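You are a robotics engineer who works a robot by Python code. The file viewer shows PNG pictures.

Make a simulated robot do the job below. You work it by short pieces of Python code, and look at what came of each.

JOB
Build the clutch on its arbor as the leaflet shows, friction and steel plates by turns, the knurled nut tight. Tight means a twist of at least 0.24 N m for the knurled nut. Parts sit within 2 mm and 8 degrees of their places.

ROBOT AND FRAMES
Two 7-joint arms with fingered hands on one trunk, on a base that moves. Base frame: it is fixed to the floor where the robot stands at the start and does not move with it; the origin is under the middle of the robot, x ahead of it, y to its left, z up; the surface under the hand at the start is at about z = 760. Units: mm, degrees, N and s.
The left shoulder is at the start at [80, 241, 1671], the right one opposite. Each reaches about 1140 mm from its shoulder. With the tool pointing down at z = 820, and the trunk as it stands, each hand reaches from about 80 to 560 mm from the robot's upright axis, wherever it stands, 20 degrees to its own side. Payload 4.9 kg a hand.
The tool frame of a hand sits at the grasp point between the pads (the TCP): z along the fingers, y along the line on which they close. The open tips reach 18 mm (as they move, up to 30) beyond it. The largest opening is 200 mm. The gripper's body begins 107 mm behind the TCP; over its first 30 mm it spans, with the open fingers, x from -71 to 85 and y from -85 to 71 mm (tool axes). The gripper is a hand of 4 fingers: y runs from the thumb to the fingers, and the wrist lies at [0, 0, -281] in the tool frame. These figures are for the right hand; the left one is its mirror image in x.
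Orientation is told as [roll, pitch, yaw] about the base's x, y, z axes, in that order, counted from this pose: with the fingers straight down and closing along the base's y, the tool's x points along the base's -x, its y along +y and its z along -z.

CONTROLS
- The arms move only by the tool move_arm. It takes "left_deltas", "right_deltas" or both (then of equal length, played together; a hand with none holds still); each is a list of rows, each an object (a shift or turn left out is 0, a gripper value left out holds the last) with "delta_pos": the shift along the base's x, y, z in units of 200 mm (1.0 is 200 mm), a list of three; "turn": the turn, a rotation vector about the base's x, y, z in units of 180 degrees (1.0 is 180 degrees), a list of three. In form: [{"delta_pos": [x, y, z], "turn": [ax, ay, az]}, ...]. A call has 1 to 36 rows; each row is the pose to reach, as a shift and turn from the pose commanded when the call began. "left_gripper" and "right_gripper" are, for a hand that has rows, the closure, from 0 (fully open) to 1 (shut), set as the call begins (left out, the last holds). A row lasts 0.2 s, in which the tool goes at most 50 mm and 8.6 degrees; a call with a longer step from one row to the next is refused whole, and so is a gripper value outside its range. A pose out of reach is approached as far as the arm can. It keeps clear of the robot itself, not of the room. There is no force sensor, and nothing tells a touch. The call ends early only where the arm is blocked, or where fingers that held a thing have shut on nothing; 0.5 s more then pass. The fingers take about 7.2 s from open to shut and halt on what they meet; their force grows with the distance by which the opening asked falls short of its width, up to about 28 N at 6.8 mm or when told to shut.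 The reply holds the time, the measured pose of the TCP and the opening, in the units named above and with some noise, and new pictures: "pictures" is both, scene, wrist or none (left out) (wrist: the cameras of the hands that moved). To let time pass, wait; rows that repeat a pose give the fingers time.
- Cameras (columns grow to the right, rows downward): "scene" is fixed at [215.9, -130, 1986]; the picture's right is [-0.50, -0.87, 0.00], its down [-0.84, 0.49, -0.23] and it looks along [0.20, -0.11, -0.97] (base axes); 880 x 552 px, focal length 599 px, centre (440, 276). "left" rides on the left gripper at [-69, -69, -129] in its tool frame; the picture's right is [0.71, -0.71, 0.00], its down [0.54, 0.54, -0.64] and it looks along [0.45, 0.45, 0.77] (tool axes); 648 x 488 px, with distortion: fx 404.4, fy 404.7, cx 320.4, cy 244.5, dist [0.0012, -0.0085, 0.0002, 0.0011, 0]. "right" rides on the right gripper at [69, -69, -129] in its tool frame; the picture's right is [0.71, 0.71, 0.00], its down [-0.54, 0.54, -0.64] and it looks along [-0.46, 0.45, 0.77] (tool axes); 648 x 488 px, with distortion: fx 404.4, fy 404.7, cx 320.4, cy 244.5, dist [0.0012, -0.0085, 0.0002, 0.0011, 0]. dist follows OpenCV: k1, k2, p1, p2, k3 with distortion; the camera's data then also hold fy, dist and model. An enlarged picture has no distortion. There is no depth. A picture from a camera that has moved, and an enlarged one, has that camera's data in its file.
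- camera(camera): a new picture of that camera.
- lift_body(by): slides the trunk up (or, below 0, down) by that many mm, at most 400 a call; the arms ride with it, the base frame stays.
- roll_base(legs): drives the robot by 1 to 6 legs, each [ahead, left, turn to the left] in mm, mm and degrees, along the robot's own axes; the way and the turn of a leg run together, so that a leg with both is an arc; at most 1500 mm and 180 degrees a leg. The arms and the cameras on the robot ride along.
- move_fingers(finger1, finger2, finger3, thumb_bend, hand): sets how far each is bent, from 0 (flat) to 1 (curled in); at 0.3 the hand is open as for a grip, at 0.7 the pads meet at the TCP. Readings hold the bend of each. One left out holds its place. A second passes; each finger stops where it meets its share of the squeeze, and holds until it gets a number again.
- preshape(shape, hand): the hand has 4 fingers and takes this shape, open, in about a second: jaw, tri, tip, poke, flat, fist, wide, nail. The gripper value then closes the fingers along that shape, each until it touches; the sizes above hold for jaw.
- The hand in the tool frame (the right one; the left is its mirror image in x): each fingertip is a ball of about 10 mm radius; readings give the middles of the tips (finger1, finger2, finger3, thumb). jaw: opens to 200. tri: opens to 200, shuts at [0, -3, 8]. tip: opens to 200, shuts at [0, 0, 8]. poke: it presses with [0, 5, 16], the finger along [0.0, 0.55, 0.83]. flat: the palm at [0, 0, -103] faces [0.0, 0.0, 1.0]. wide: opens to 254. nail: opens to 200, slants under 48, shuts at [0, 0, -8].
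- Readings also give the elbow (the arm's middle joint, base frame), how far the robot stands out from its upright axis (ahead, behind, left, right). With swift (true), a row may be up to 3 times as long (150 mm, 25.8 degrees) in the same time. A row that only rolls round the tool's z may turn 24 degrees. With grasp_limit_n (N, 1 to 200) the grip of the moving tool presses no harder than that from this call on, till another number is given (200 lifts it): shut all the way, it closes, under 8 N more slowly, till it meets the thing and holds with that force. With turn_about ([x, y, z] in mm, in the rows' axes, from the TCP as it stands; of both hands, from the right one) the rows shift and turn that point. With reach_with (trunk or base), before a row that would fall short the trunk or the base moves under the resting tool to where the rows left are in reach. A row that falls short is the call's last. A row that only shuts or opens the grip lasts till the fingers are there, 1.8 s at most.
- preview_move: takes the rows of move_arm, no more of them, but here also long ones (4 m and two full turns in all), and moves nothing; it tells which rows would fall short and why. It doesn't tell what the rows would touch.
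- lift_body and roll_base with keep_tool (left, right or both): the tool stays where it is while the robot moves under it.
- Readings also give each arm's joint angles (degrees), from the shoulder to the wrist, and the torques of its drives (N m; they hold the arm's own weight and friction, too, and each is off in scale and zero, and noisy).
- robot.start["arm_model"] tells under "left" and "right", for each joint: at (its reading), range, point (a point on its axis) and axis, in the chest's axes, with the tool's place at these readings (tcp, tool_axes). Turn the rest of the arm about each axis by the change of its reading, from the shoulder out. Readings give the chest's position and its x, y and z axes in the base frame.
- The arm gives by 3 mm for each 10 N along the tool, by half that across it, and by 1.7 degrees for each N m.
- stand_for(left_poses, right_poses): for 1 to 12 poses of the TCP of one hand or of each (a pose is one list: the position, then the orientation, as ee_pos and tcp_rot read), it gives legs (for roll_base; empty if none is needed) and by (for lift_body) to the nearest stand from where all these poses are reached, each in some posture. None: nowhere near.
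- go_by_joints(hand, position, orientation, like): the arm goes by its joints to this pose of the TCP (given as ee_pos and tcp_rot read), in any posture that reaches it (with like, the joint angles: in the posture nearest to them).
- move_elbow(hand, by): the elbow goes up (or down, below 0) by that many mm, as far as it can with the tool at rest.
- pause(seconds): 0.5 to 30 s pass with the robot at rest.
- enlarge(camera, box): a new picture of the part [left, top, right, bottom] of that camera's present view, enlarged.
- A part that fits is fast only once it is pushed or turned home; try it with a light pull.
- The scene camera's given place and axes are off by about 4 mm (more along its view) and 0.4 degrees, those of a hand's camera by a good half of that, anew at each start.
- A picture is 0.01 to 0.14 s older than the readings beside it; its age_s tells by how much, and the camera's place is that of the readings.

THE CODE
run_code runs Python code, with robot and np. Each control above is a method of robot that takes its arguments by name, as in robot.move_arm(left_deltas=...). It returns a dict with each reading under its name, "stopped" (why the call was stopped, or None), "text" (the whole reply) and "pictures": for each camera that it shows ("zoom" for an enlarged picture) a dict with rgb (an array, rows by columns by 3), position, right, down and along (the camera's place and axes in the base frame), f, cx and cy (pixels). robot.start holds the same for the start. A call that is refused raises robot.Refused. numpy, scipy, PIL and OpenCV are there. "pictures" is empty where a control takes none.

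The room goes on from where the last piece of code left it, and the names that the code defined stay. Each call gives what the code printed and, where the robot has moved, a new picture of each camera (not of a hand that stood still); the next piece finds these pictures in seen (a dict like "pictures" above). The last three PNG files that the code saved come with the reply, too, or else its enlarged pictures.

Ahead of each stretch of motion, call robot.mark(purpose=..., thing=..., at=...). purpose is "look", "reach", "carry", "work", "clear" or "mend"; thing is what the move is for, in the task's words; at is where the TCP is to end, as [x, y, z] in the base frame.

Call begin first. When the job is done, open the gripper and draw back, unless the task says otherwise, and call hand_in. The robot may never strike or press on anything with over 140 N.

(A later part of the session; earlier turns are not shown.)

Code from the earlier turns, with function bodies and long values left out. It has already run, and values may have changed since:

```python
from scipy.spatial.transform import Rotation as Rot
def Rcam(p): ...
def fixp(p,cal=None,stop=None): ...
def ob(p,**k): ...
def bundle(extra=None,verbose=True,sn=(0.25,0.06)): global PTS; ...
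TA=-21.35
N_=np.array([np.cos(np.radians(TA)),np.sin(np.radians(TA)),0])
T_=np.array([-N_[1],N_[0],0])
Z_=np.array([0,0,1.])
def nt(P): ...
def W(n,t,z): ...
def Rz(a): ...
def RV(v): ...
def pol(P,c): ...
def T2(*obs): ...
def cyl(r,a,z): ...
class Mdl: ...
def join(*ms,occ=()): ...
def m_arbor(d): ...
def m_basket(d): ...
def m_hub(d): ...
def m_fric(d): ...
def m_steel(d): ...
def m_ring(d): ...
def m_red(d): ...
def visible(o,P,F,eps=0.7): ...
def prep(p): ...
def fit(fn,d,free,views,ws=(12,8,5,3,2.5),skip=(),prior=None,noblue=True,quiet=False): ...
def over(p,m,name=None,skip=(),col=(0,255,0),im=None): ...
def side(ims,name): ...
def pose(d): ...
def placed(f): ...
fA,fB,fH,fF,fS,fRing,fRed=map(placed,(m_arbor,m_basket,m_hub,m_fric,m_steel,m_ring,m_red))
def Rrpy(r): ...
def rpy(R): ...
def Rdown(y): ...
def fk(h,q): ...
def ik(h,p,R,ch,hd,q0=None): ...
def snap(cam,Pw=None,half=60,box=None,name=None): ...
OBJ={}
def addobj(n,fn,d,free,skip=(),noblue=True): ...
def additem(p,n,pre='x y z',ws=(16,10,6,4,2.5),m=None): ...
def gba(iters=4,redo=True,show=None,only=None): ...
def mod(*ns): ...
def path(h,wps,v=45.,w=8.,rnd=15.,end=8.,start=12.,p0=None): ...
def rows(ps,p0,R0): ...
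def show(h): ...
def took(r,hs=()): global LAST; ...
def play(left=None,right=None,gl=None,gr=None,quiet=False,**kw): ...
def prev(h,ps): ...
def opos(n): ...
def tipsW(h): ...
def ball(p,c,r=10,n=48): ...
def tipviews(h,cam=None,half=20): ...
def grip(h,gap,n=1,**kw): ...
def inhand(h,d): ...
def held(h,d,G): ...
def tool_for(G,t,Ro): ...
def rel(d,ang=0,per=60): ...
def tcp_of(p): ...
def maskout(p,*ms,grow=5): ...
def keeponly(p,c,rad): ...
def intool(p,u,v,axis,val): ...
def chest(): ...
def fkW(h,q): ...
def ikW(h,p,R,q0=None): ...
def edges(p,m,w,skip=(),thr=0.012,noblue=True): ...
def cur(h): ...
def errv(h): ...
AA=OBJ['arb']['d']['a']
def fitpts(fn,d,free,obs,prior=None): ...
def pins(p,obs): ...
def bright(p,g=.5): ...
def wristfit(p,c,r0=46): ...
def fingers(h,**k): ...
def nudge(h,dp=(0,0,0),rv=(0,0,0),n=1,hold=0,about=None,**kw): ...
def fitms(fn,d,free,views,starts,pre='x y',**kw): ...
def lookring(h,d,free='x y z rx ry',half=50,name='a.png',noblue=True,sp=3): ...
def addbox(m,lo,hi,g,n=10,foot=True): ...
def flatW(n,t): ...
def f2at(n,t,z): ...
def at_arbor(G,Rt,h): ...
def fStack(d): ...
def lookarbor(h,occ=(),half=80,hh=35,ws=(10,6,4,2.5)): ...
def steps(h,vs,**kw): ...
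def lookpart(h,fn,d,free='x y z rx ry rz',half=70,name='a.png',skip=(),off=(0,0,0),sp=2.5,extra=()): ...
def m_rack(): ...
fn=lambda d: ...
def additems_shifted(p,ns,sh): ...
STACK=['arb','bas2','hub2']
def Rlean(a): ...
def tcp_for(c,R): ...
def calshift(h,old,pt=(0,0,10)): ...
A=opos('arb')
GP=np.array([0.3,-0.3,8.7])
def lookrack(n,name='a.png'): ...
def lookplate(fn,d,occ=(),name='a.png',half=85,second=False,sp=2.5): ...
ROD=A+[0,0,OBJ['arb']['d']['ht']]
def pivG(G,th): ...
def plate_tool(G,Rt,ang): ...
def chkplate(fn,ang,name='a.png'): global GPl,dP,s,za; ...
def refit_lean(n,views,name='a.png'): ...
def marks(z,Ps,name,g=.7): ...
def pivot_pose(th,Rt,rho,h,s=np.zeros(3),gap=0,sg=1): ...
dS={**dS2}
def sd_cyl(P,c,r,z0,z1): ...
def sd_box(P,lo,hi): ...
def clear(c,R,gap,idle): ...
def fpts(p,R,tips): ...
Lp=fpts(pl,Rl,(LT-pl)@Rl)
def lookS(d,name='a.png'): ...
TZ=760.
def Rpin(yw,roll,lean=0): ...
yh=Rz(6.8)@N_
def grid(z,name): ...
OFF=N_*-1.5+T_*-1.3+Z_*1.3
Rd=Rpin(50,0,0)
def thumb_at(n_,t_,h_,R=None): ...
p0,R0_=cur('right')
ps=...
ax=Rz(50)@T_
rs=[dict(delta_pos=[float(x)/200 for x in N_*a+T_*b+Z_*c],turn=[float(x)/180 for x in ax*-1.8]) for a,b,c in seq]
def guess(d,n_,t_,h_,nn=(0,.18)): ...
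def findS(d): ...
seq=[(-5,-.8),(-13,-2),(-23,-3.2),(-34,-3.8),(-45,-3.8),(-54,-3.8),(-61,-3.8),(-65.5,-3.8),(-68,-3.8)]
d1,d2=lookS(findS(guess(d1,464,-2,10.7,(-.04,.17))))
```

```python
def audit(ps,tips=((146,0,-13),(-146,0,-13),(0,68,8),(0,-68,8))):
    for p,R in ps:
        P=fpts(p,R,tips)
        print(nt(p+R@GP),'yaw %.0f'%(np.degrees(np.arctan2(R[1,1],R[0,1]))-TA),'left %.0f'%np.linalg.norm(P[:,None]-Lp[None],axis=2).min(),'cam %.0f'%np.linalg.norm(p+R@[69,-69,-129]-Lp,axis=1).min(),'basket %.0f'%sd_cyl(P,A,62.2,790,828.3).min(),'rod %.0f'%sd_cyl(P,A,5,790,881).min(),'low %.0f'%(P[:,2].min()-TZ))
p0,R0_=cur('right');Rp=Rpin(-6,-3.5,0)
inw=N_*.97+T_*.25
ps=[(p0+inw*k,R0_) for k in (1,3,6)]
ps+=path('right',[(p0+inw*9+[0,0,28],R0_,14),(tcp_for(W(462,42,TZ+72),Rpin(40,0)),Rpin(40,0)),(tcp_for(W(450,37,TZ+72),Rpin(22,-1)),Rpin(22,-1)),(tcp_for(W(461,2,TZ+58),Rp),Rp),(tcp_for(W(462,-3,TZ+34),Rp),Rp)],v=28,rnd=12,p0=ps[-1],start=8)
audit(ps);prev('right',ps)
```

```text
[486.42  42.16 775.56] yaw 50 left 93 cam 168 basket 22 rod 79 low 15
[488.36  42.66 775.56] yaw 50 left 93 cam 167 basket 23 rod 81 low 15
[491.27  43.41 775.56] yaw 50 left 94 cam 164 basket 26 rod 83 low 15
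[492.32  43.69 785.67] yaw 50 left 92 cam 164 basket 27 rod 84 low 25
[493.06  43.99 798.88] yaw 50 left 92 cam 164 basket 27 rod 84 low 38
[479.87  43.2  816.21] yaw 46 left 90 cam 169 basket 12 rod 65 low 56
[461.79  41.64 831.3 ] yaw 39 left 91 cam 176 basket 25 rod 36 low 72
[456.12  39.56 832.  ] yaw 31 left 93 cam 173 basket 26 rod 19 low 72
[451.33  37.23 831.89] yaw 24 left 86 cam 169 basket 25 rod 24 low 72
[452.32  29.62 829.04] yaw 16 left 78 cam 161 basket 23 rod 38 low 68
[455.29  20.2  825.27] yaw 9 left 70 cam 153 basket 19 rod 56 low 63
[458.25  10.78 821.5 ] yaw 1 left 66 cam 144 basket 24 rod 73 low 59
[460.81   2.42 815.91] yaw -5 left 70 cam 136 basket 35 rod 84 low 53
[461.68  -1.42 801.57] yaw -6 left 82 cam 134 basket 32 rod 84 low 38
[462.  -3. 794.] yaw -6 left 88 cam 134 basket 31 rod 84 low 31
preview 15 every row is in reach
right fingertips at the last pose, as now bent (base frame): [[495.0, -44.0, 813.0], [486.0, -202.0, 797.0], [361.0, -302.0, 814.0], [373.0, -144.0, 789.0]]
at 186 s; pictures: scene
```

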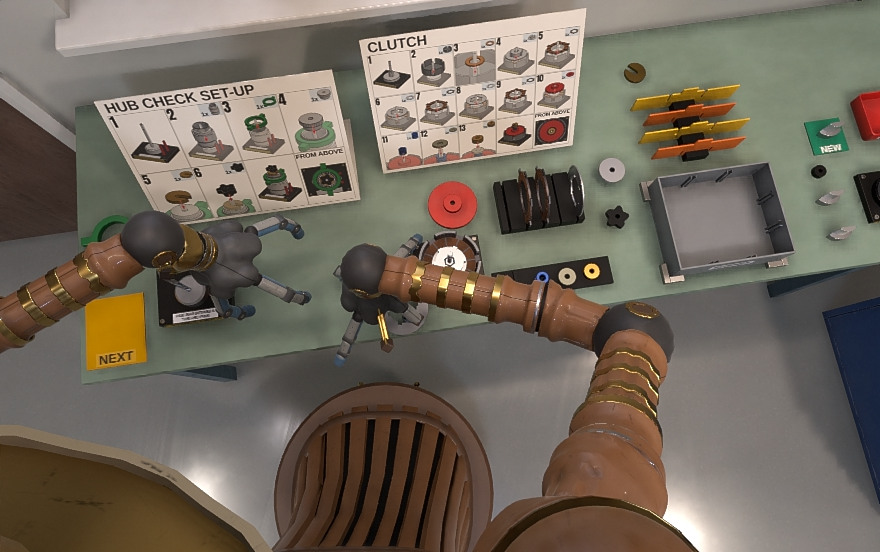

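```python
ps=[(p0+inw*k,R0_) for k in (1,3,6)]
ps+=path('right',[(p0+inw*9+[0,0,22],R0_,14),(p0+inw*4+[0,0,52],R0_),(tcp_for(W(460,44,TZ+74),Rpin(40,0)),Rpin(40,0)),(tcp_for(W(448,39,TZ+74),Rpin(22,-1)),Rpin(22,-1)),(tcp_for(W(461,2,TZ+60),Rp),Rp),(tcp_for(W(462,-3,TZ+32),Rp),Rp)],v=28,rnd=12,p0=ps[-1],start=8)
audit(ps[4:12])
robot.mark(purpose='mend',thing='steel plate',at=[float(x) for x in tcp_for(W(462,-3,TZ+10),Rp)])
r=play(right=ps)
d1,d2=lookS(findS(guess(d1,463,-1,10.5,(-.05,.165))))
```

```text
[493.23  43.92 802.12] yaw 50 left 92 cam 164 basket 28 rod 85 low 41
[485.02  43.12 827.56] yaw 49 left 89 cam 173 basket 28 rod 75 low 67
[462.98  43.73 833.27] yaw 41 left 88 cam 177 basket 27 rod 43 low 74
[455.11  41.97 834.  ] yaw 33 left 95 cam 175 basket 27 rod 23 low 74
[449.91  39.69 833.96] yaw 25 left 88 cam 170 basket 27 rod 25 low 74
[450.4   32.18 831.41] yaw 17 left 79 cam 163 basket 25 rod 38 low 70
[454.07  21.73 827.45] yaw 9 left 70 cam 154 basket 21 rod 56 low 66
[457.75  11.27 823.49] yaw 1 left 65 cam 144 basket 25 rod 73 low 61
TEXT ["right joints allow a turn about the tool's z of: [130.0, -290.0]"]
right t 189.2 pos [427.6, -173.7, 798.8] rot [3.5, -0.1, -117.3] gap 109.0 bend [0.0, 0.48, 0.0, 0.48] 
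   tips [[145.0, -0.7, -12.1], [0.2, 63.6, 8.1], [-145.5, 0.3, -13.4], [0.7, -63.3, 8.5]] 
   q [67.8, 34.0, -125.3, 112.7, 23.9, -89.5, 60.6] tau [0.21, 11.5, 5.16, 16.87, -0.46, 0.38, 0.05] elbow [ 185. -331. 1109.] chest [106.9, 104.5, 1489.6]
   rows 15 miss [-1.78 -1.99 -1.27] [-0.18  0.05  0.05]
{'x': 427.48, 'y': -170.61, 'z': 771.45, 'rx': -0.53, 'ry': -0.8, 'a': 19.51} vis 283 found 281 inl 211 med 0.40
{'x': 427.51, 'y': -170.57, 'z': 771.38, 'rx': -0.54, 'ry': -0.76, 'a': 19.59} vis 283 found 278 inl 222 med 0.40
{'x': 430.52, 'y': -169.17, 'z': 770.47, 'rx': -0.25, 'ry': -0.68, 'a': 19.49} vis 263 found 218 inl 199 med 0.19
right centre [460.27  -3.23 771.38] normal [-6.5 16.8 98.4] table 760.49 centre-GP [ 2.27 -2.22 19.25]
    tip 1 above table 34.8 above plate plane 17.8 radial 66.7
    tip 3 above table 26.6 above plate plane 20.2 radial 60.6
left centre [462.57  -0.82 770.47] normal [-6.2 16.4 98.5] table 759.85 centre-GP [ 4.91 -0.25 20.27]
    tip 1 above table 35.4 above plate plane 18.7 radial 65.0
    tip 3 above table 27.2 above plate plane 20.7 radial 62.9
at 189 s; pictures: scene, right, a.png, b.png
```

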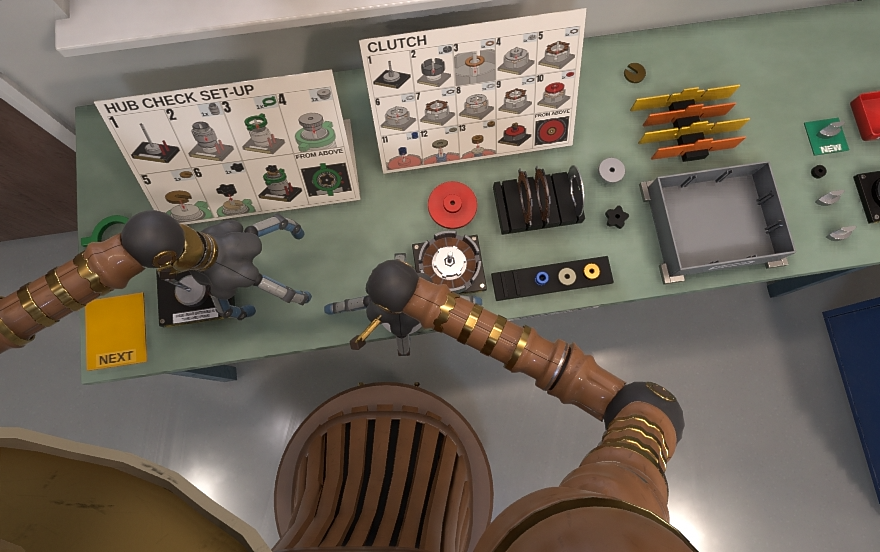

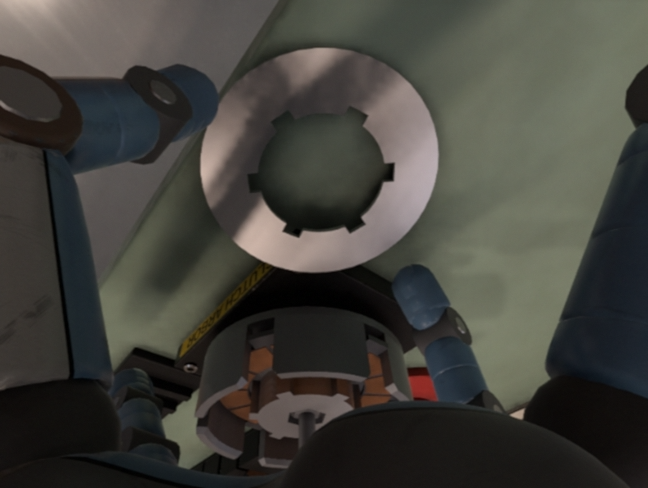

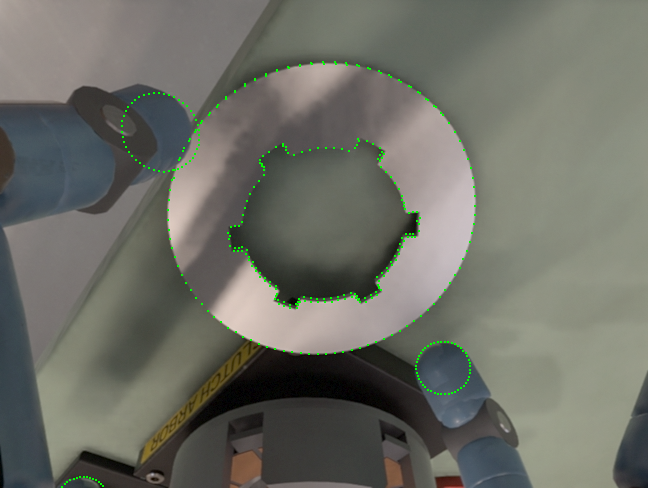

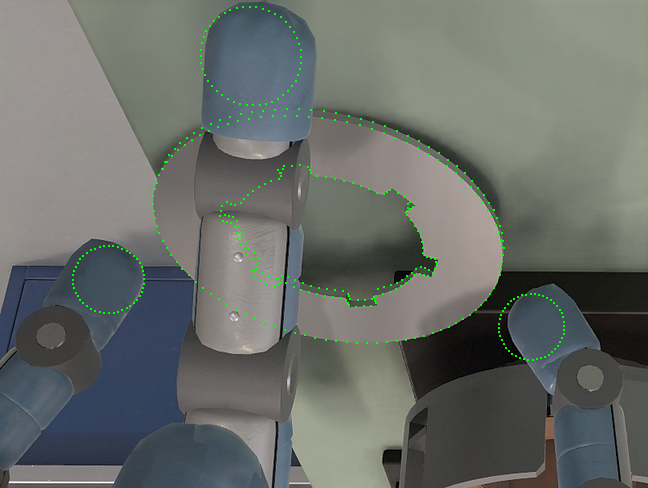

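```python
Rp=Rpin(-6,-4.65,0);cg=pose(d1)[1]-T_*.7+[0,0,-2.0];pg=tcp_for(cg,Rp)
ps=path('right',[(pg+[0,0,15],Rp),(pg,Rp)],v=7,w=3,rnd=6,start=3,end=3)
r=play(right=ps,gr=115)
d1,d2=lookS(d1)
```

```text
TEXT ["right joints allow a turn about the tool's z of: [130.0, -290.0]"]
right t 190.2 pos [427.8, -171.3, 776.5] rot [4.4, 0.2, -117.4] gap 114.4 bend [0.0, 0.47, 0.0, 0.47] 
   tips [[145.0, -0.7, -12.1], [-0.3, 66.8, 7.0], [-145.5, 0.3, -13.4], [-0.4, -67.5, 8.5]] 
   q [68.2, 33.7, -127.2, 110.4, 22.4, -86.1, 61.0] tau [0.62, 11.56, 4.77, 17.03, -0.49, 0.4, 0.03] elbow [ 183. -326. 1105.] chest [106.9, 104.6, 1489.5]
   rows 4 miss [0.9  0.59 0.07] [ 0.26  0.07 -0.07]
{'x': 428.48, 'y': -170.38, 'z': 771.07, 'rx': -0.35, 'ry': -0.9, 'a': 19.52} vis 281 found 280 inl 228 med 0.42
{'x': 430.81, 'y': -169.02, 'z': 770.54, 'rx': -0.23, 'ry': -0.72, 'a': 19.47} vis 287 found 248 inl 205 med 0.21
right centre [461.11  -2.69 771.07] normal [-6.6 16.4 98.4] table 760.35 centre-GP [ 0.35  0.33 -1.6 ]
    tip 1 above table 16.0 above plate plane -0.5 radial 66.8
    tip 3 above table 4.1 above plate plane -1.1 radial 67.5
left centre [462.78  -0.58 770.54] normal [-6.3 16.3 98.5] table 759.94 centre-GP [ 2.62  1.73 -0.96]
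    tip 1 above table 16.4 above plate plane 0.0 radial 65.5
    tip 3 above table 4.5 above plate plane -1.1 radial 69.0
at 190 s; pictures: scene, right, a.png, b.png
```

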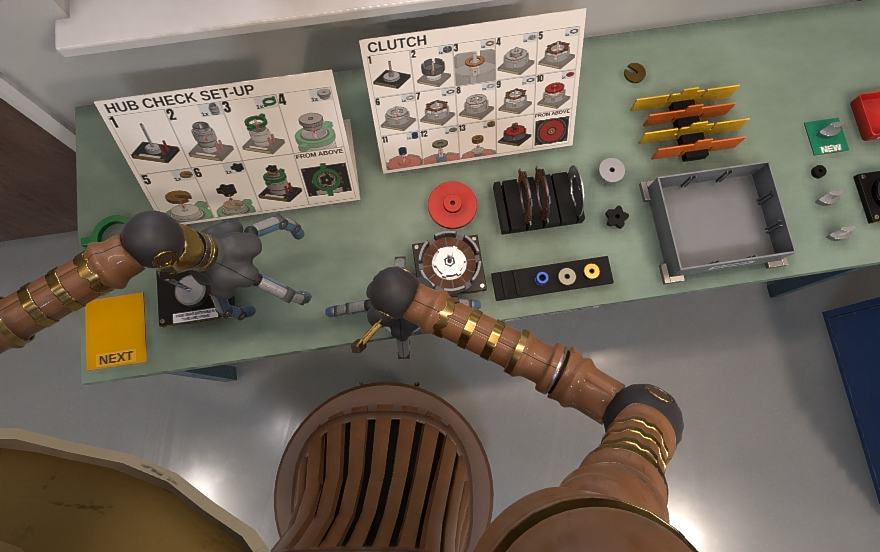

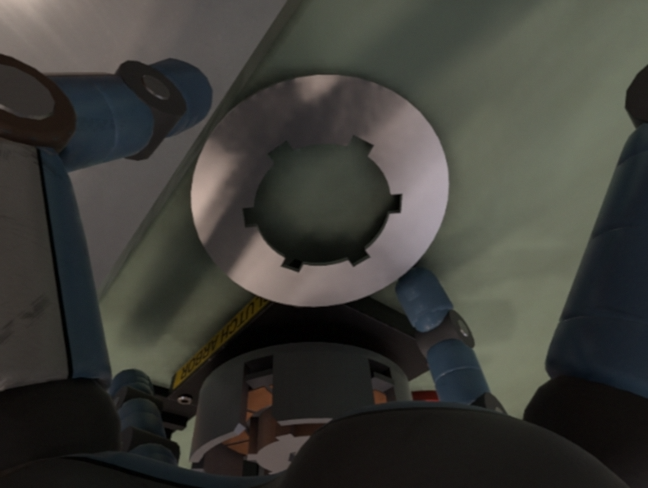

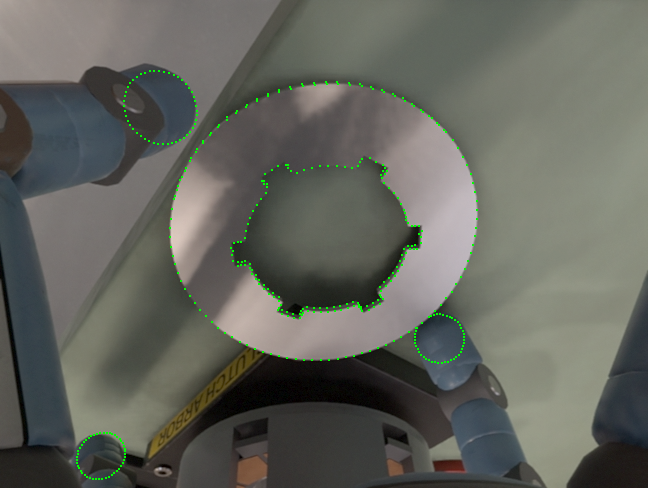

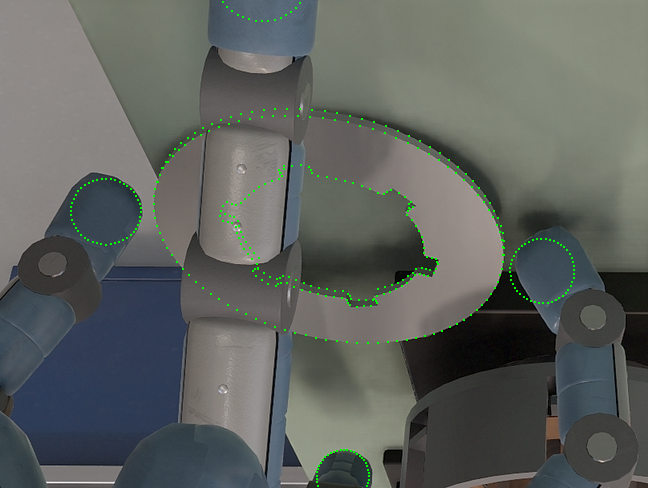

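```python
steps('right',[[0,0,-1.3]])
grip('right',92,n=7,grasp_limit_n=6)
d1,d2=lookS(d1)
```

```text
TEXT ["right joints allow a turn about the tool's z of: [130.0, -290.0]"]
right t 190.7 pos [428.5, -171.5, 775.3] rot [4.3, 0.2, -117.3] gap 114.4 bend [0.0, 0.47, 0.0, 0.47] 
   tips [[145.0, -0.7, -12.1], [-0.3, 66.8, 7.0], [-145.5, 0.3, -13.4], [-0.4, -67.5, 8.5]] 
   q [68.0, 33.6, -127.1, 110.1, 22.4, -86.0, 60.9] tau [0.23, 10.92, 4.95, 16.94, -0.51, 0.35, 0.06] elbow [ 184. -330. 1105.] chest [106.9, 104.5, 1489.5]
TEXT ["right joints allow a turn about the tool's z of: [130.0, -290.0]"]
right t 192.7 pos [428.3, -171.7, 775.3] rot [4.3, 0.2, -117.3] gap 100.5 bend [0.25, 0.5, 0.25, 0.5] 
   tips [[117.3, -0.4, 6.1], [0.3, 59.2, 8.0], [-116.7, 0.3, 6.2], [-0.6, -59.9, 7.8]] 
   q [68.0, 33.6, -127.1, 110.1, 22.3, -86.0, 61.0] tau [-0.8, 10.17, 5.69, 17.4, -0.56, 0.35, 0.06] elbow [ 184. -330. 1105.] chest [106.8, 104.5, 1489.6]
{'x': 428.76, 'y': -168.99, 'z': 772.15, 'rx': -0.37, 'ry': -1.69, 'a': 19.99} vis 275 found 273 inl 225 med 0.40
{'x': 430.58, 'y': -169.0, 'z': 770.61, 'rx': -0.25, 'ry': -1.65, 'a': 19.87} vis 269 found 217 inl 195 med 0.16
right centre [460.86  -1.29 772.15] normal [-7.9 15.9 98.4] table 761.38 centre-GP [ 0.33 -0.5  -3.99]
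    tip 1 above table 12.1 above plate plane -4.5 radial 59.9
    tip 3 above table 3.1 above plate plane -2.1 radial 59.2
left centre [462.56  -0.64 770.61] normal [-7.8 15.8 98.4] table 759.95 centre-GP [ 1.15  1.   -2.33]
    tip 1 above table 13.5 above plate plane -2.8 radial 58.5
    tip 3 above table 4.6 above plate plane -0.6 radial 60.6
at 193 s; pictures: scene, right, a.png, b.png
```

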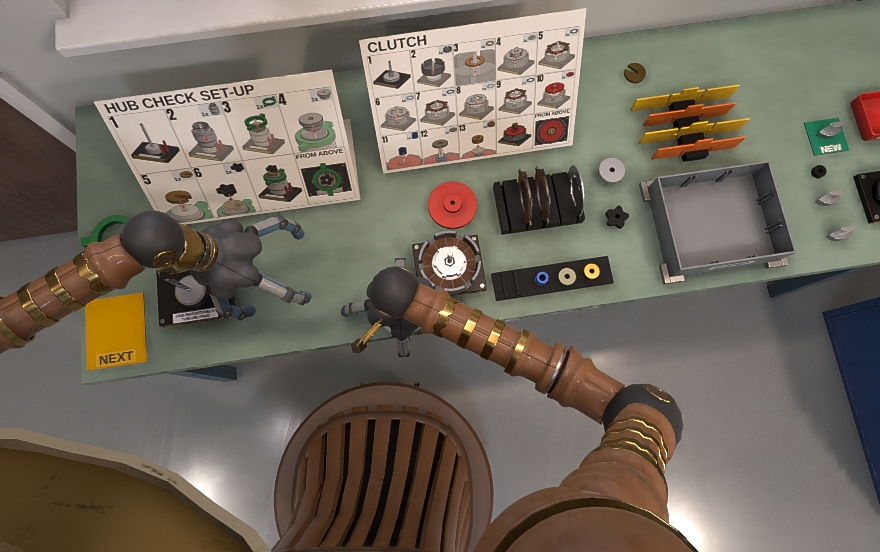

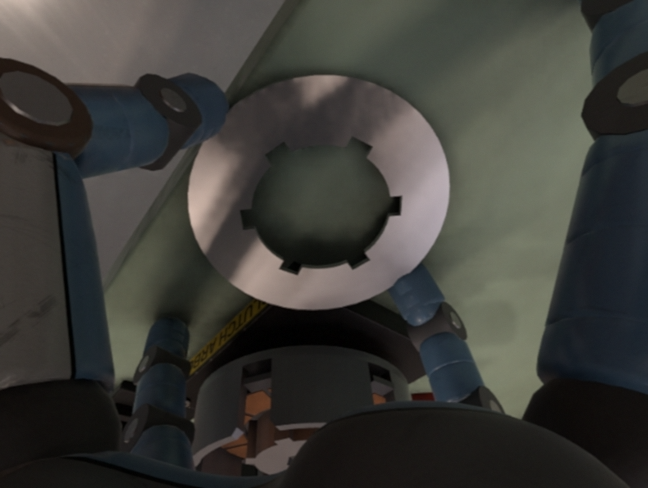

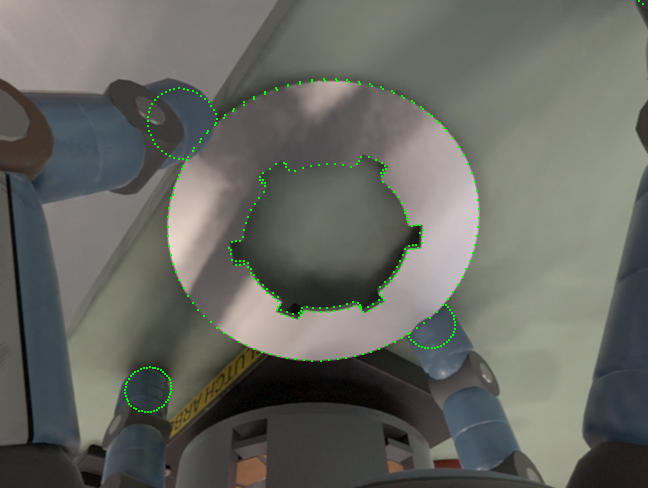

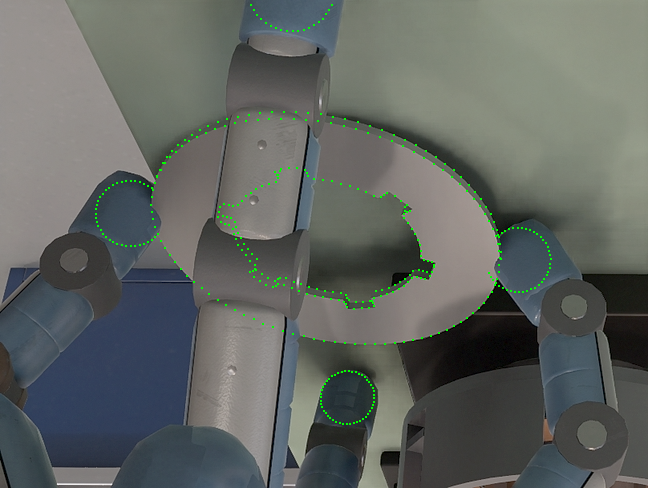

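```python
GPl=inhand('right',d1);dP=d1
steps('right',[[0,0,2.5],[0,0,7]])
d1,d2=lookS(held('right',dP,GPl))
```

```text
TEXT ["right joints allow a turn about the tool's z of: [130.0, -290.0]"]
right t 193.4 pos [428.2, -169.0, 782.7] rot [4.5, 0.1, -117.4] gap 100.5 bend [0.25, 0.5, 0.26, 0.5] 
   tips [[117.3, -0.4, 6.1], [0.3, 59.2, 8.0], [-116.3, -0.6, 7.5], [-0.6, -59.9, 7.8]] 
   q [68.2, 33.9, -127.1, 111.2, 22.5, -86.8, 61.3] tau [-0.7, 10.23, 5.53, 16.91, -0.34, 0.28, -0.05] elbow [ 184. -330. 1107.] chest [106.8, 104.5, 1489.6]
{'x': 428.08, 'y': -169.49, 'z': 779.02, 'rx': -1.04, 'ry': 0.47, 'a': -0.18} vis 275 found 265 inl 211 med 0.41
{'x': 429.41, 'y': -168.23, 'z': 777.63, 'rx': -0.85, 'ry': 0.59, 'a': -0.1} vis 268 found 223 inl 195 med 0.19
right centre [460.41  -2.01 779.02] normal [-8.  17.9 98.1] table 767.30 centre-GP [ 0.42 -0.48 -4.02]
    tip 1 above table 13.2 above plate plane -4.6 radial 59.9
    tip 3 above table 3.9 above plate plane -2.1 radial 59.2
left centre [461.18  -0.35 777.63] normal [-7.7 17.7 98.1] table 766.09 centre-GP [ 2.15  0.   -2.58]
    tip 1 above table 14.4 above plate plane -3.2 radial 59.5
    tip 3 above table 5.2 above plate plane -1.1 radial 59.7
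at 193 s; pictures: scene, right, a.png, b.png
```

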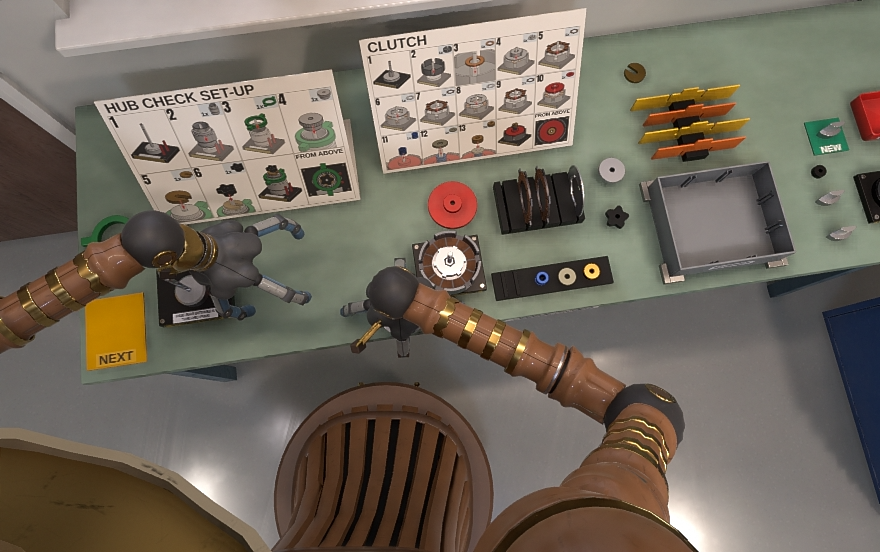

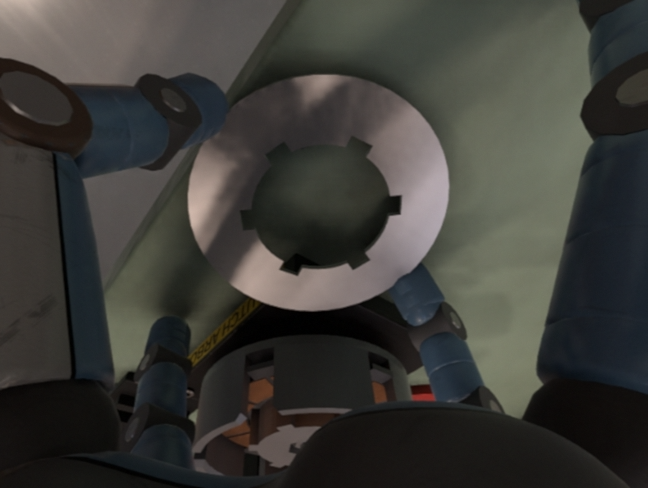

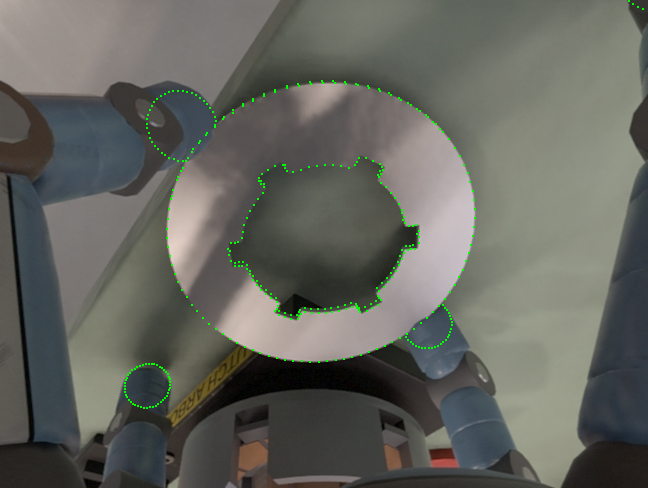

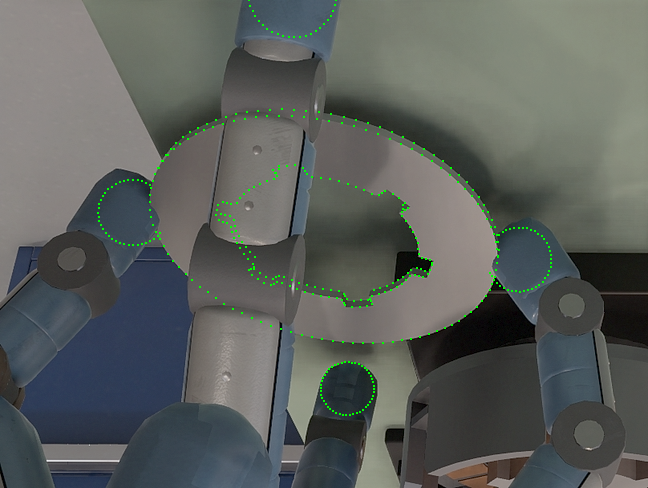

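```python
GPl=inhand('right',d1);dP=d1
p0,R0_=cur('right');Rt=plate_tool(GPl,R0_,30);print(rpy(Rt))
pa=at_arbor(GPl,Rt,66)
from scipy.spatial.transform import Slerp
mid=lambda a,b,u:Slerp([0,1],Rot.from_matrix([a,b]))([u])[0].as_matrix()
ps=path('right',[(p0+[0,0,75],mid(R0_,Rt,.35)),(p0+(pa-p0)*[.22,.22,0]+[0,0,122],mid(R0_,Rt,.7)),(p0+(pa-p0)*[.92,.92,0]+[0,0,116],Rt),(pa+[0,0,22],Rt),(pa,Rt)],v=30,rnd=14,start=8,end=6)
audit(ps,((117,0,7),(-117,0,7),(0,60,8),(0,-60,8)))
print([np.round([np.linalg.norm((p+R@GPl[1]-A)[:2]),(p+R@GPl[1]-ROD)[2]]).tolist() for p,R in ps]);prev('right',ps)
robot.mark(purpose='carry',thing='steel plate',at=[float(x) for x in at_arbor(GPl,Rt,54)])
r=play(right=ps)
e=chkplate(fS,30)
```

```text
[  -1.16    9.88 -128.61]
[461.13  -2.43 785.08] yaw -7 left 110 cam 135 basket 26 rod 83 low 21
[461.09  -2.28 805.21] yaw -8 left 100 cam 136 basket 28 rod 85 low 42
[461.04  -2.09 832.49] yaw -9 left 85 cam 144 basket 31 rod 88 low 68
[464.21  -6.48 859.02] yaw -11 left 74 cam 158 basket 39 rod 86 low 92
[472.39 -18.02 882.53] yaw -13 left 75 cam 175 basket 53 rod 73 low 112
[484.69 -35.47 896.26] yaw -14 left 95 cam 193 basket 61 rod 57 low 123
[500.4  -57.87 894.59] yaw -15 left 122 cam 207 basket 58 rod 39 low 119
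[516.11 -80.27 892.83] yaw -16 left 150 cam 224 basket 59 rod 37 low 116
[ 530.51 -100.81  888.02] yaw -17 left 165 cam 240 basket 59 rod 48 low 110
[ 535.93 -108.57  871.24] yaw -17 left 173 cam 239 basket 42 rod 54 low 93
[ 536.41 -109.25  858.39] yaw -17 left 176 cam 234 basket 30 rod 53 low 80
[ 536.42 -109.26  852.24] yaw -17 left 177 cam 232 basket 23 rod 53 low 74
[[131.0, -92.0], [131.0, -72.0], [132.0, -45.0], [126.0, -18.0], [112.0, 6.0], [90.0, 19.0], [63.0, 18.0], [35.0, 16.0], [10.0, 11.0], [1.0, -6.0], [0.0, -19.0], [0.0, -25.0]]
preview 12 every row is in reach
right fingertips at the last pose, as now bent (base frame): [[532.0, -208.0, 874.0], [507.0, -335.0, 851.0], [389.0, -388.0, 833.0], [413.0, -261.0, 853.0]]
TEXT ["right joints allow a turn about the tool's z of: [150.0, -270.0]"]
right t 196.3 pos [459.1, -299.1, 861.3] rot [-1.2, 9.9, -128.6] gap 100.5 bend [0.25, 0.5, 0.26, 0.5] 
   tips [[117.3, -0.4, 6.1], [0.3, 59.2, 8.0], [-116.3, -0.6, 7.5], [-0.6, -59.9, 7.8]] 
   q [75.7, 36.6, -108.7, 111.5, 41.7, -89.7, 50.6] tau [0.43, 16.36, 7.18, 16.01, 0.01, 0.6, 0.01] elbow [ 165. -366. 1123.] chest [106.4, 103.1, 1491.6]
   rows 12 miss [-0.6  -0.8   1.87] [ 0.05  0.01 -0.15]
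{'x': 458.73, 'y': -297.9, 'z': 858.16, 'rx': 0.48, 'ry': -0.07, 'rz': 0.12} vis 275 found 271 inl 231 med 0.44
  centre - grip point [ 0.34 -0.44 -4.03] off-plane 4.04 pivot from flat 9.5 side tilt -0.9 spin -47.5
{'x': -1.36, 'y': -0.3, 'z': 0.79} vis 300 found 274 inl 215 med 0.45
  to arbor: offset [ 0.74 -0.58 67.09] tilt [-0.05 -0.46] turn 0.27
at 196 s; pictures: scene, right, a.png
```

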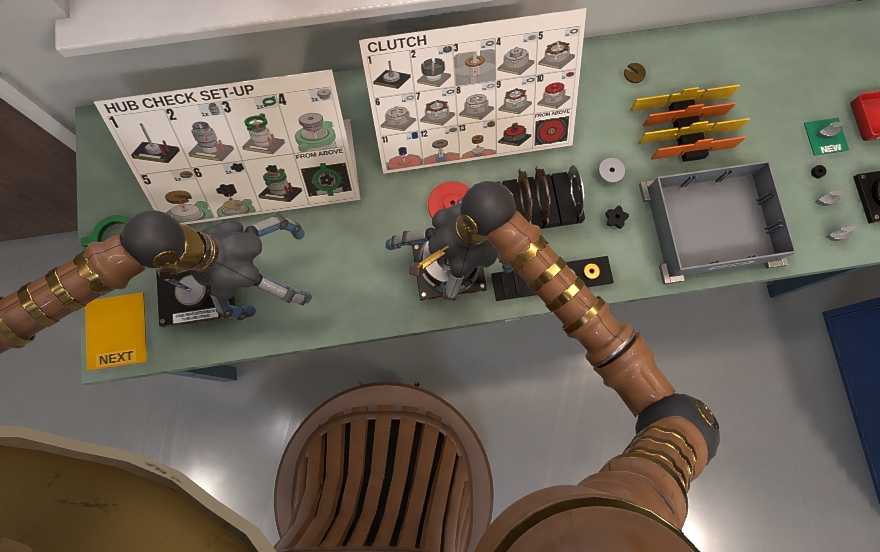

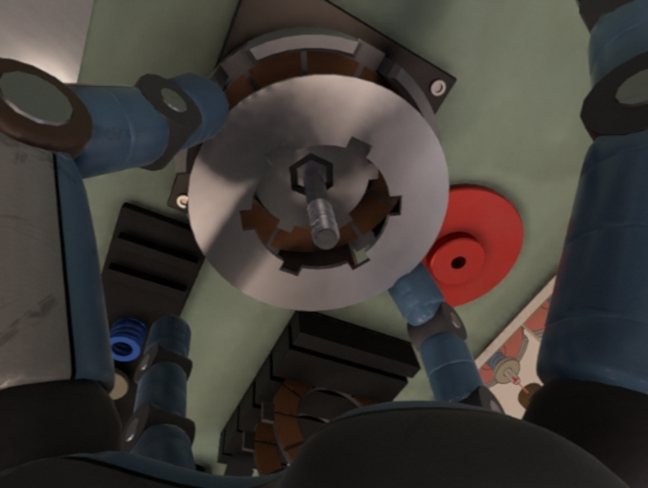

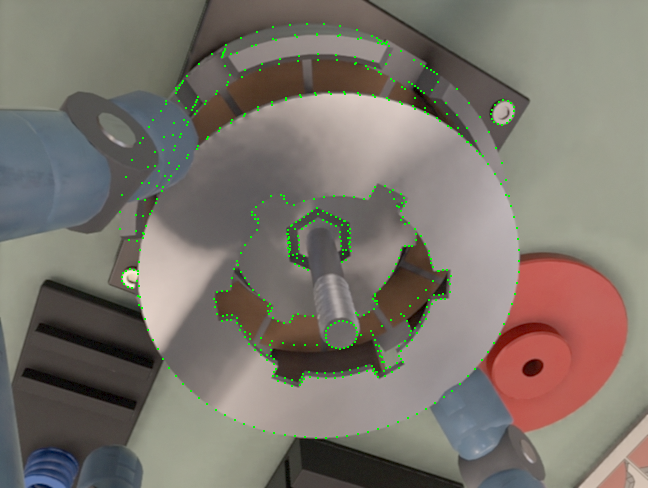

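```python
tgt=cur('right')[1][:,1]*.35*[1,1,0]+[0,0,55.3];dv=tgt-e
steps('right',[dv*[1,1,.35],dv*[1,1,.75],dv])
e=chkplate(fS,30)
def crossleft(fn,d,free='x y z rx ry rz',name='b.png'):
    zl=snap('left',A+[0,0,45],70);zl['_occ']=[mod(*STACK)];d=fitms(fn,d,free,[zl],[{}])
    s,za,Ma=lookarbor('left',occ=[fn(d)],half=70,hh=45);dd={**d,'x':d['x']-s[0],'y':d['y']-s[1],'z':d['z']-s[2]};print('LEFT',end='');rel(dd,30)
    over(za,join(Ma,fn(d)),name,im=bright(za,.6));return pose(dd)[1]-A
el=crossleft(fS,dP);print(nt(e),nt(el));print(OBJ['hub2']['d'],OBJ['bas2']['d'])
```

```text
TEXT ["right joints allow a turn about the tool's z of: [150.0, -270.0]"]
right t 197.1 pos [458.8, -298.6, 849.2] rot [-1.1, 9.9, -128.6] gap 100.5 bend [0.25, 0.5, 0.26, 0.5] 
   tips [[117.3, -0.4, 6.1], [0.3, 59.2, 8.0], [-116.3, -0.6, 7.5], [-0.6, -59.9, 7.8]] 
   q [76.0, 36.2, -109.6, 110.3, 41.1, -88.4, 50.1] tau [-0.27, 16.79, 6.12, 15.91, 0.33, 0.42, 0.04] elbow [ 162. -363. 1125.] chest [106.4, 103.1, 1491.6]
{'x': 457.81, 'y': -297.13, 'z': 846.12, 'rx': -0.13, 'ry': 0.01, 'rz': -0.03} vis 267 found 257 inl 226 med 0.41
  centre - grip point [ 0.35 -0.47 -4.08] off-plane 4.09 pivot from flat 9.6 side tilt -1.0 spin -47.4
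{'x': -2.0, 'y': 0.48, 'z': -0.6} vis 296 found 275 inl 221 med 0.44
  to arbor: offset [ 0.47 -0.6  56.44] tilt [ 0.03 -0.22] turn 0.31
{'x': 459.91, 'y': -298.58, 'z': 845.29, 'rx': -0.4, 'ry': 0.16, 'rz': 0.16} vis 199 found 192 inl 178 med 0.24
{'x': 0.4, 'y': 0.46, 'z': -0.63} vis 317 found 293 inl 267 med 0.23
LEFT  to arbor: offset [ 0.16 -2.03 55.65] tilt [0.18 0.05] turn 0.49
[ 0.65 -0.39 56.44] [ 0.89 -1.83 55.65]
{'x': 459.0246889171004, 'y': -296.89423856736084, 'z': 797.7993047253078, 'a': -21.399825262987658, 'rh': 11.931467185169149, 'h': 25.047263306357678, 'hf': 5, 'rb': 27.987519493887554, 'rt': 32.53588811140536, 'w': 4.032430291398761, 'ro': 52.99764394342002, '_in': 221} {'x': 459.0390178765147, 'y': -297.31513717826596, 'z': 790.648747718746, 'a': -21.274286640263856, 'rh': 12.009817966225182, 'hf': 4.962405033572157, 'ro': 62.20120083364374, 'ri': 55.88684240199848, 'h1': 35.16338401871216, 'h2': 38.19096607249096, 'w': 22.274340868221206, 'c': 1.682392912767383, 'co': 0.032744603207756295, 'cw': 2, '_in': 541}
at 197 s; pictures: scene, right, a.png, b.png
```

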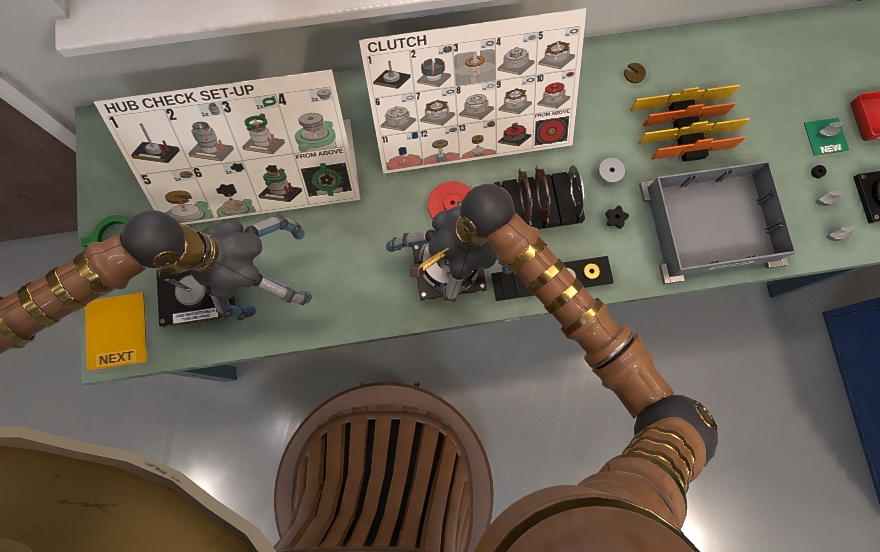

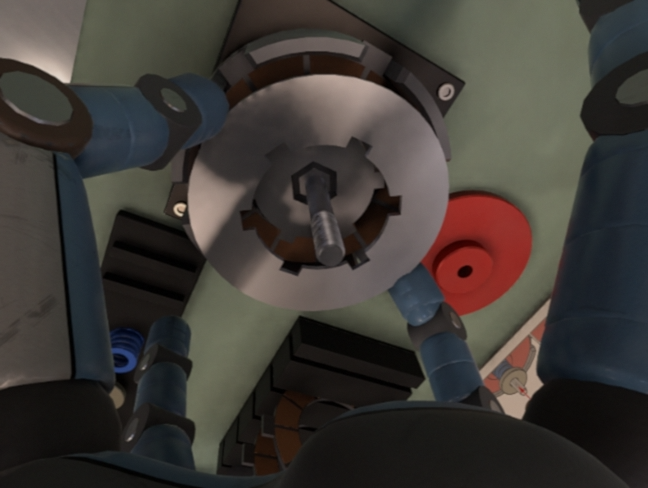

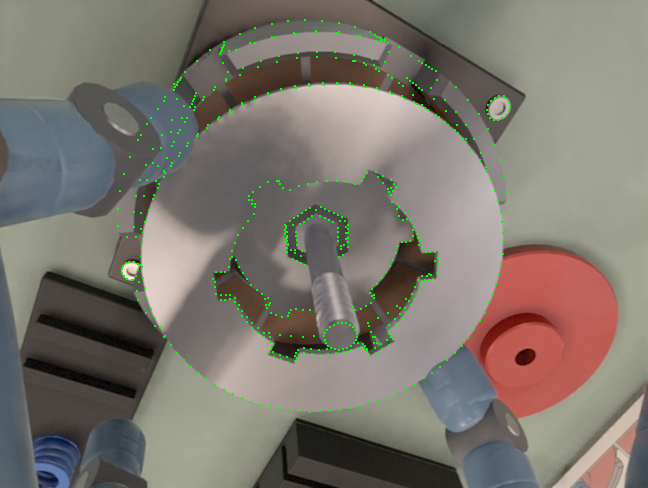

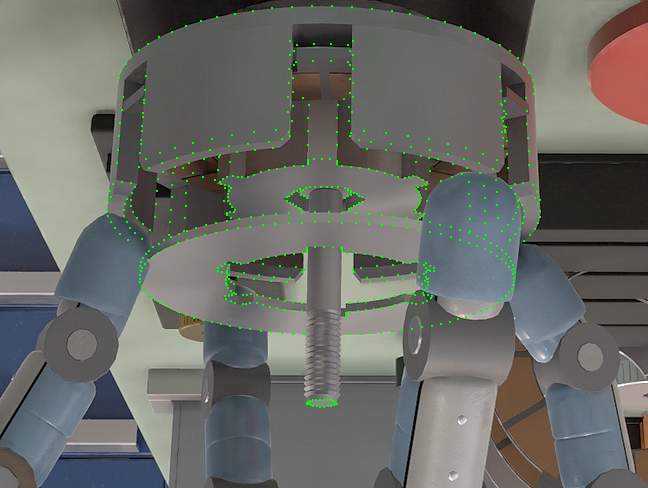

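```python
nudge('right',N_*-.75+T_*.45+Z_*-1.3,[0,0,-.4],about=pose(dP)[1]-cur('right')[0])
e=chkplate(fS,30);el=crossleft(fS,dP);print(nt(e),nt(el))
if np.linalg.norm(e[:2])<.45:
    robot.mark(purpose='clear',thing='steel plate',at=[float(x) for x in cur('right')[0]])
    grip('right',114,n=2,grasp_limit_n=20)
    za=snap('right',A+[0,0,30],75);bright(za,.6).save('a.png');zl=snap('left',A+[0,0,35],60);bright(zl,.6).save('b.png')
```

```text
TEXT ["right joints allow a turn about the tool's z of: [150.0, -270.0]"]
right t 197.4 pos [459.0, -298.3, 848.7] rot [-0.9, 9.8, -129.0] gap 100.5 bend [0.25, 0.5, 0.26, 0.5] 
   tips [[117.3, -0.4, 6.1], [0.3, 59.2, 8.0], [-116.3, -0.6, 7.5], [-0.6, -59.9, 7.8]] 
   q [76.2, 36.1, -109.8, 110.4, 40.7, -88.3, 50.5] tau [-0.52, 15.92, 5.64, 14.37, 0.46, 0.27, -0.09] elbow [ 160. -362. 1123.] chest [106.2, 103.3, 1491.6]
{'x': 459.57, 'y': -296.49, 'z': 844.59, 'rx': -0.04, 'ry': 0.02, 'rz': -0.15} vis 265 found 251 inl 210 med 0.44
  centre - grip point [ 0.33 -0.5  -4.18] off-plane 4.19 pivot from flat 9.7 side tilt -1.0 spin -47.3
{'x': 0.03, 'y': 0.38, 'z': -0.84} vis 297 found 280 inl 209 med 0.45
  to arbor: offset [ 0.2   0.15 55.15] tilt [-0.23 -0.07] turn -0.23
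{'x': 460.15, 'y': -296.63, 'z': 844.3, 'rx': -0.23, 'ry': 0.21, 'rz': 0.32} vis 197 found 184 inl 166 med 0.19
{'x': 0.38, 'y': 0.46, 'z': -0.63} vis 304 found 280 inl 257 med 0.25
LEFT  to arbor: offset [ 0.42 -0.07 54.65] tilt [-0.04  0.12] turn 0.24
[ 0.13  0.21 55.15] [ 0.42  0.08 54.65]
TEXT ["right joints allow a turn about the tool's z of: [150.0, -270.0]"]
right t 198.9 pos [458.2, -298.6, 847.6] rot [-1.1, 9.8, -129.1] gap 114.2 bend [0.0, 0.47, 0.0, 0.47] 
   tips [[144.1, -0.1, -12.5], [0.3, 67.4, 8.0], [-144.3, -0.7, -12.1], [-0.4, -66.1, 8.2]] 
   q [76.2, 36.0, -109.7, 110.2, 40.8, -88.3, 50.5] tau [-0.25, 16.59, 6.99, 15.67, 0.21, 0.43, 0.02] elbow [ 165. -367. 1120.] chest [106.3, 103.3, 1491.5]
at 199 s; pictures: scene, right, a.png, b.png
```

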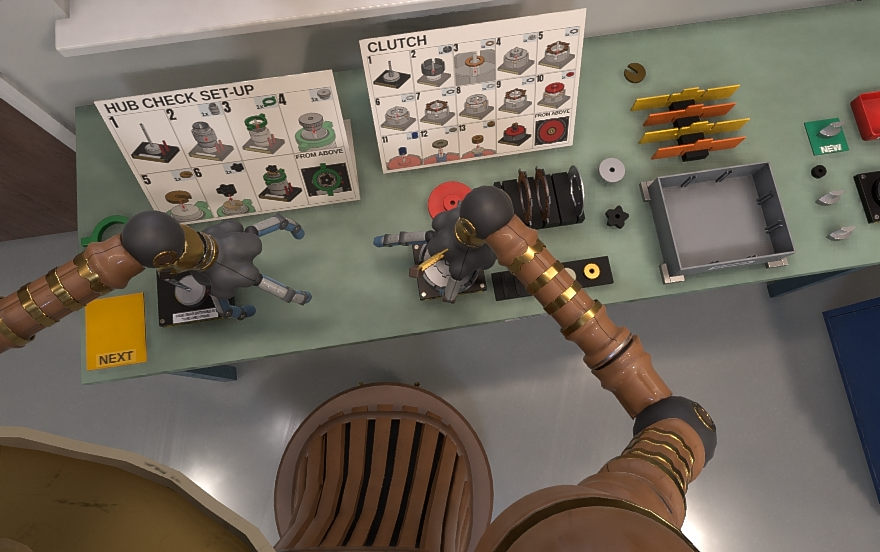

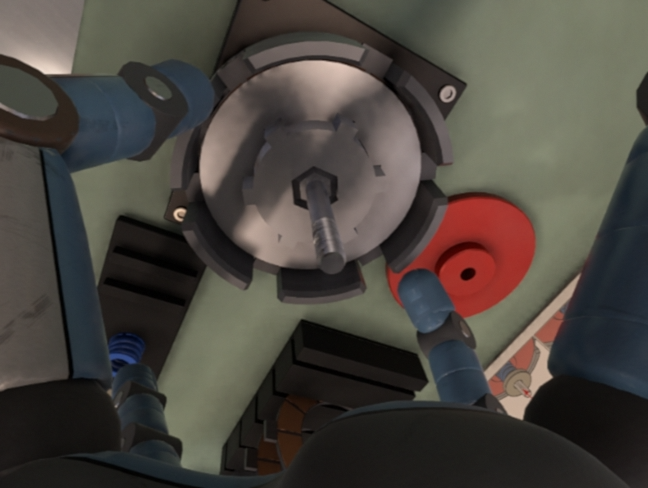

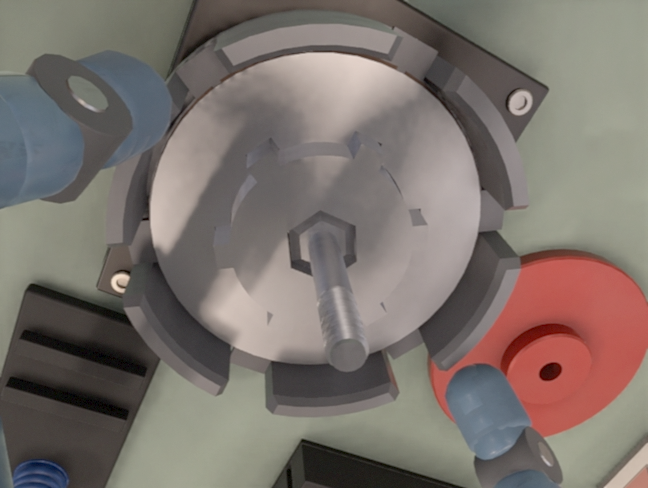

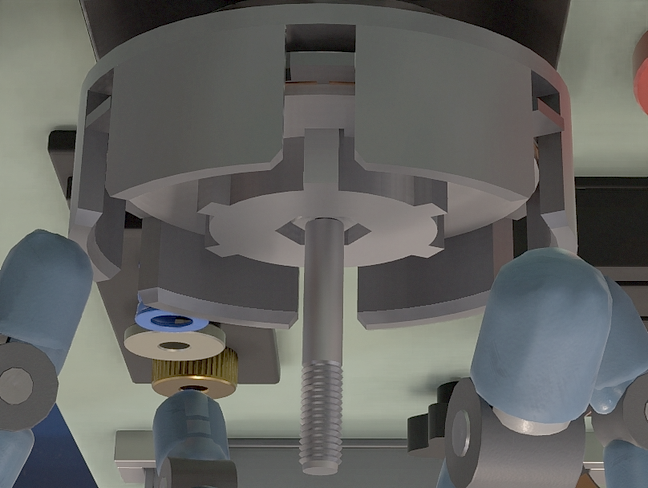

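```python
def seatfit(fn,d0,hs,ang=30,name=True):
    out=[]
    for h in ('right','left'):
        s,z,M=lookarbor(h,occ=[fn({**d0,'x':A[0],'y':A[1],'z':A[2]+hs[0],'R0':np.eye(3),'rx':0,'ry':0,'rz':0,'a':AA+ang})],half=68,hh=28)
        z['_occ']=[M];d={**d0,'x':A[0]+s[0],'y':A[1]+s[1],'z':A[2]+s[2],'R0':np.eye(3),'rx':0,'ry':0,'rz':0,'a':AA+ang}
        d=fitms(fn,d,'x y z rx ry a',[z],[{'z':k} for k in hs],pre=None);rel({**d,'x':d['x']-s[0],'y':d['y']-s[1],'z':d['z']-s[2]},ang)
        over(z,join(fn(d),occ=[M]),'a.png' if h=='right' else 'b.png',im=bright(z,.55));out.append(d)
    return out
o=seatfit(fS,dS,(19,21,23))
```

```text
{'x': -0.53, 'y': -0.18, 'z': -0.44} vis 419 found 381 inl 322 med 0.31
{'x': 458.83, 'y': -297.29, 'z': 808.33, 'rx': 0.02, 'ry': -0.08, 'a': 8.57} vis 161 found 158 inl 147 med 0.18
  to arbor: offset [ 0.02 -0.09 18.48] tilt [-0.08 -0.02] turn -0.05
{'x': 0.36, 'y': 0.6, 'z': -0.54} vis 386 found 361 inl 329 med 0.25
{'x': 460.32, 'y': -295.47, 'z': 807.97, 'rx': -0.02, 'ry': -0.02, 'a': 10.77} vis 49 found 46 inl 45 med 0.17
  to arbor: offset [ 0.62  0.94 18.23] tilt [-0.02  0.02] turn 2.15
at 199 s; pictures: a.png, b.png
```

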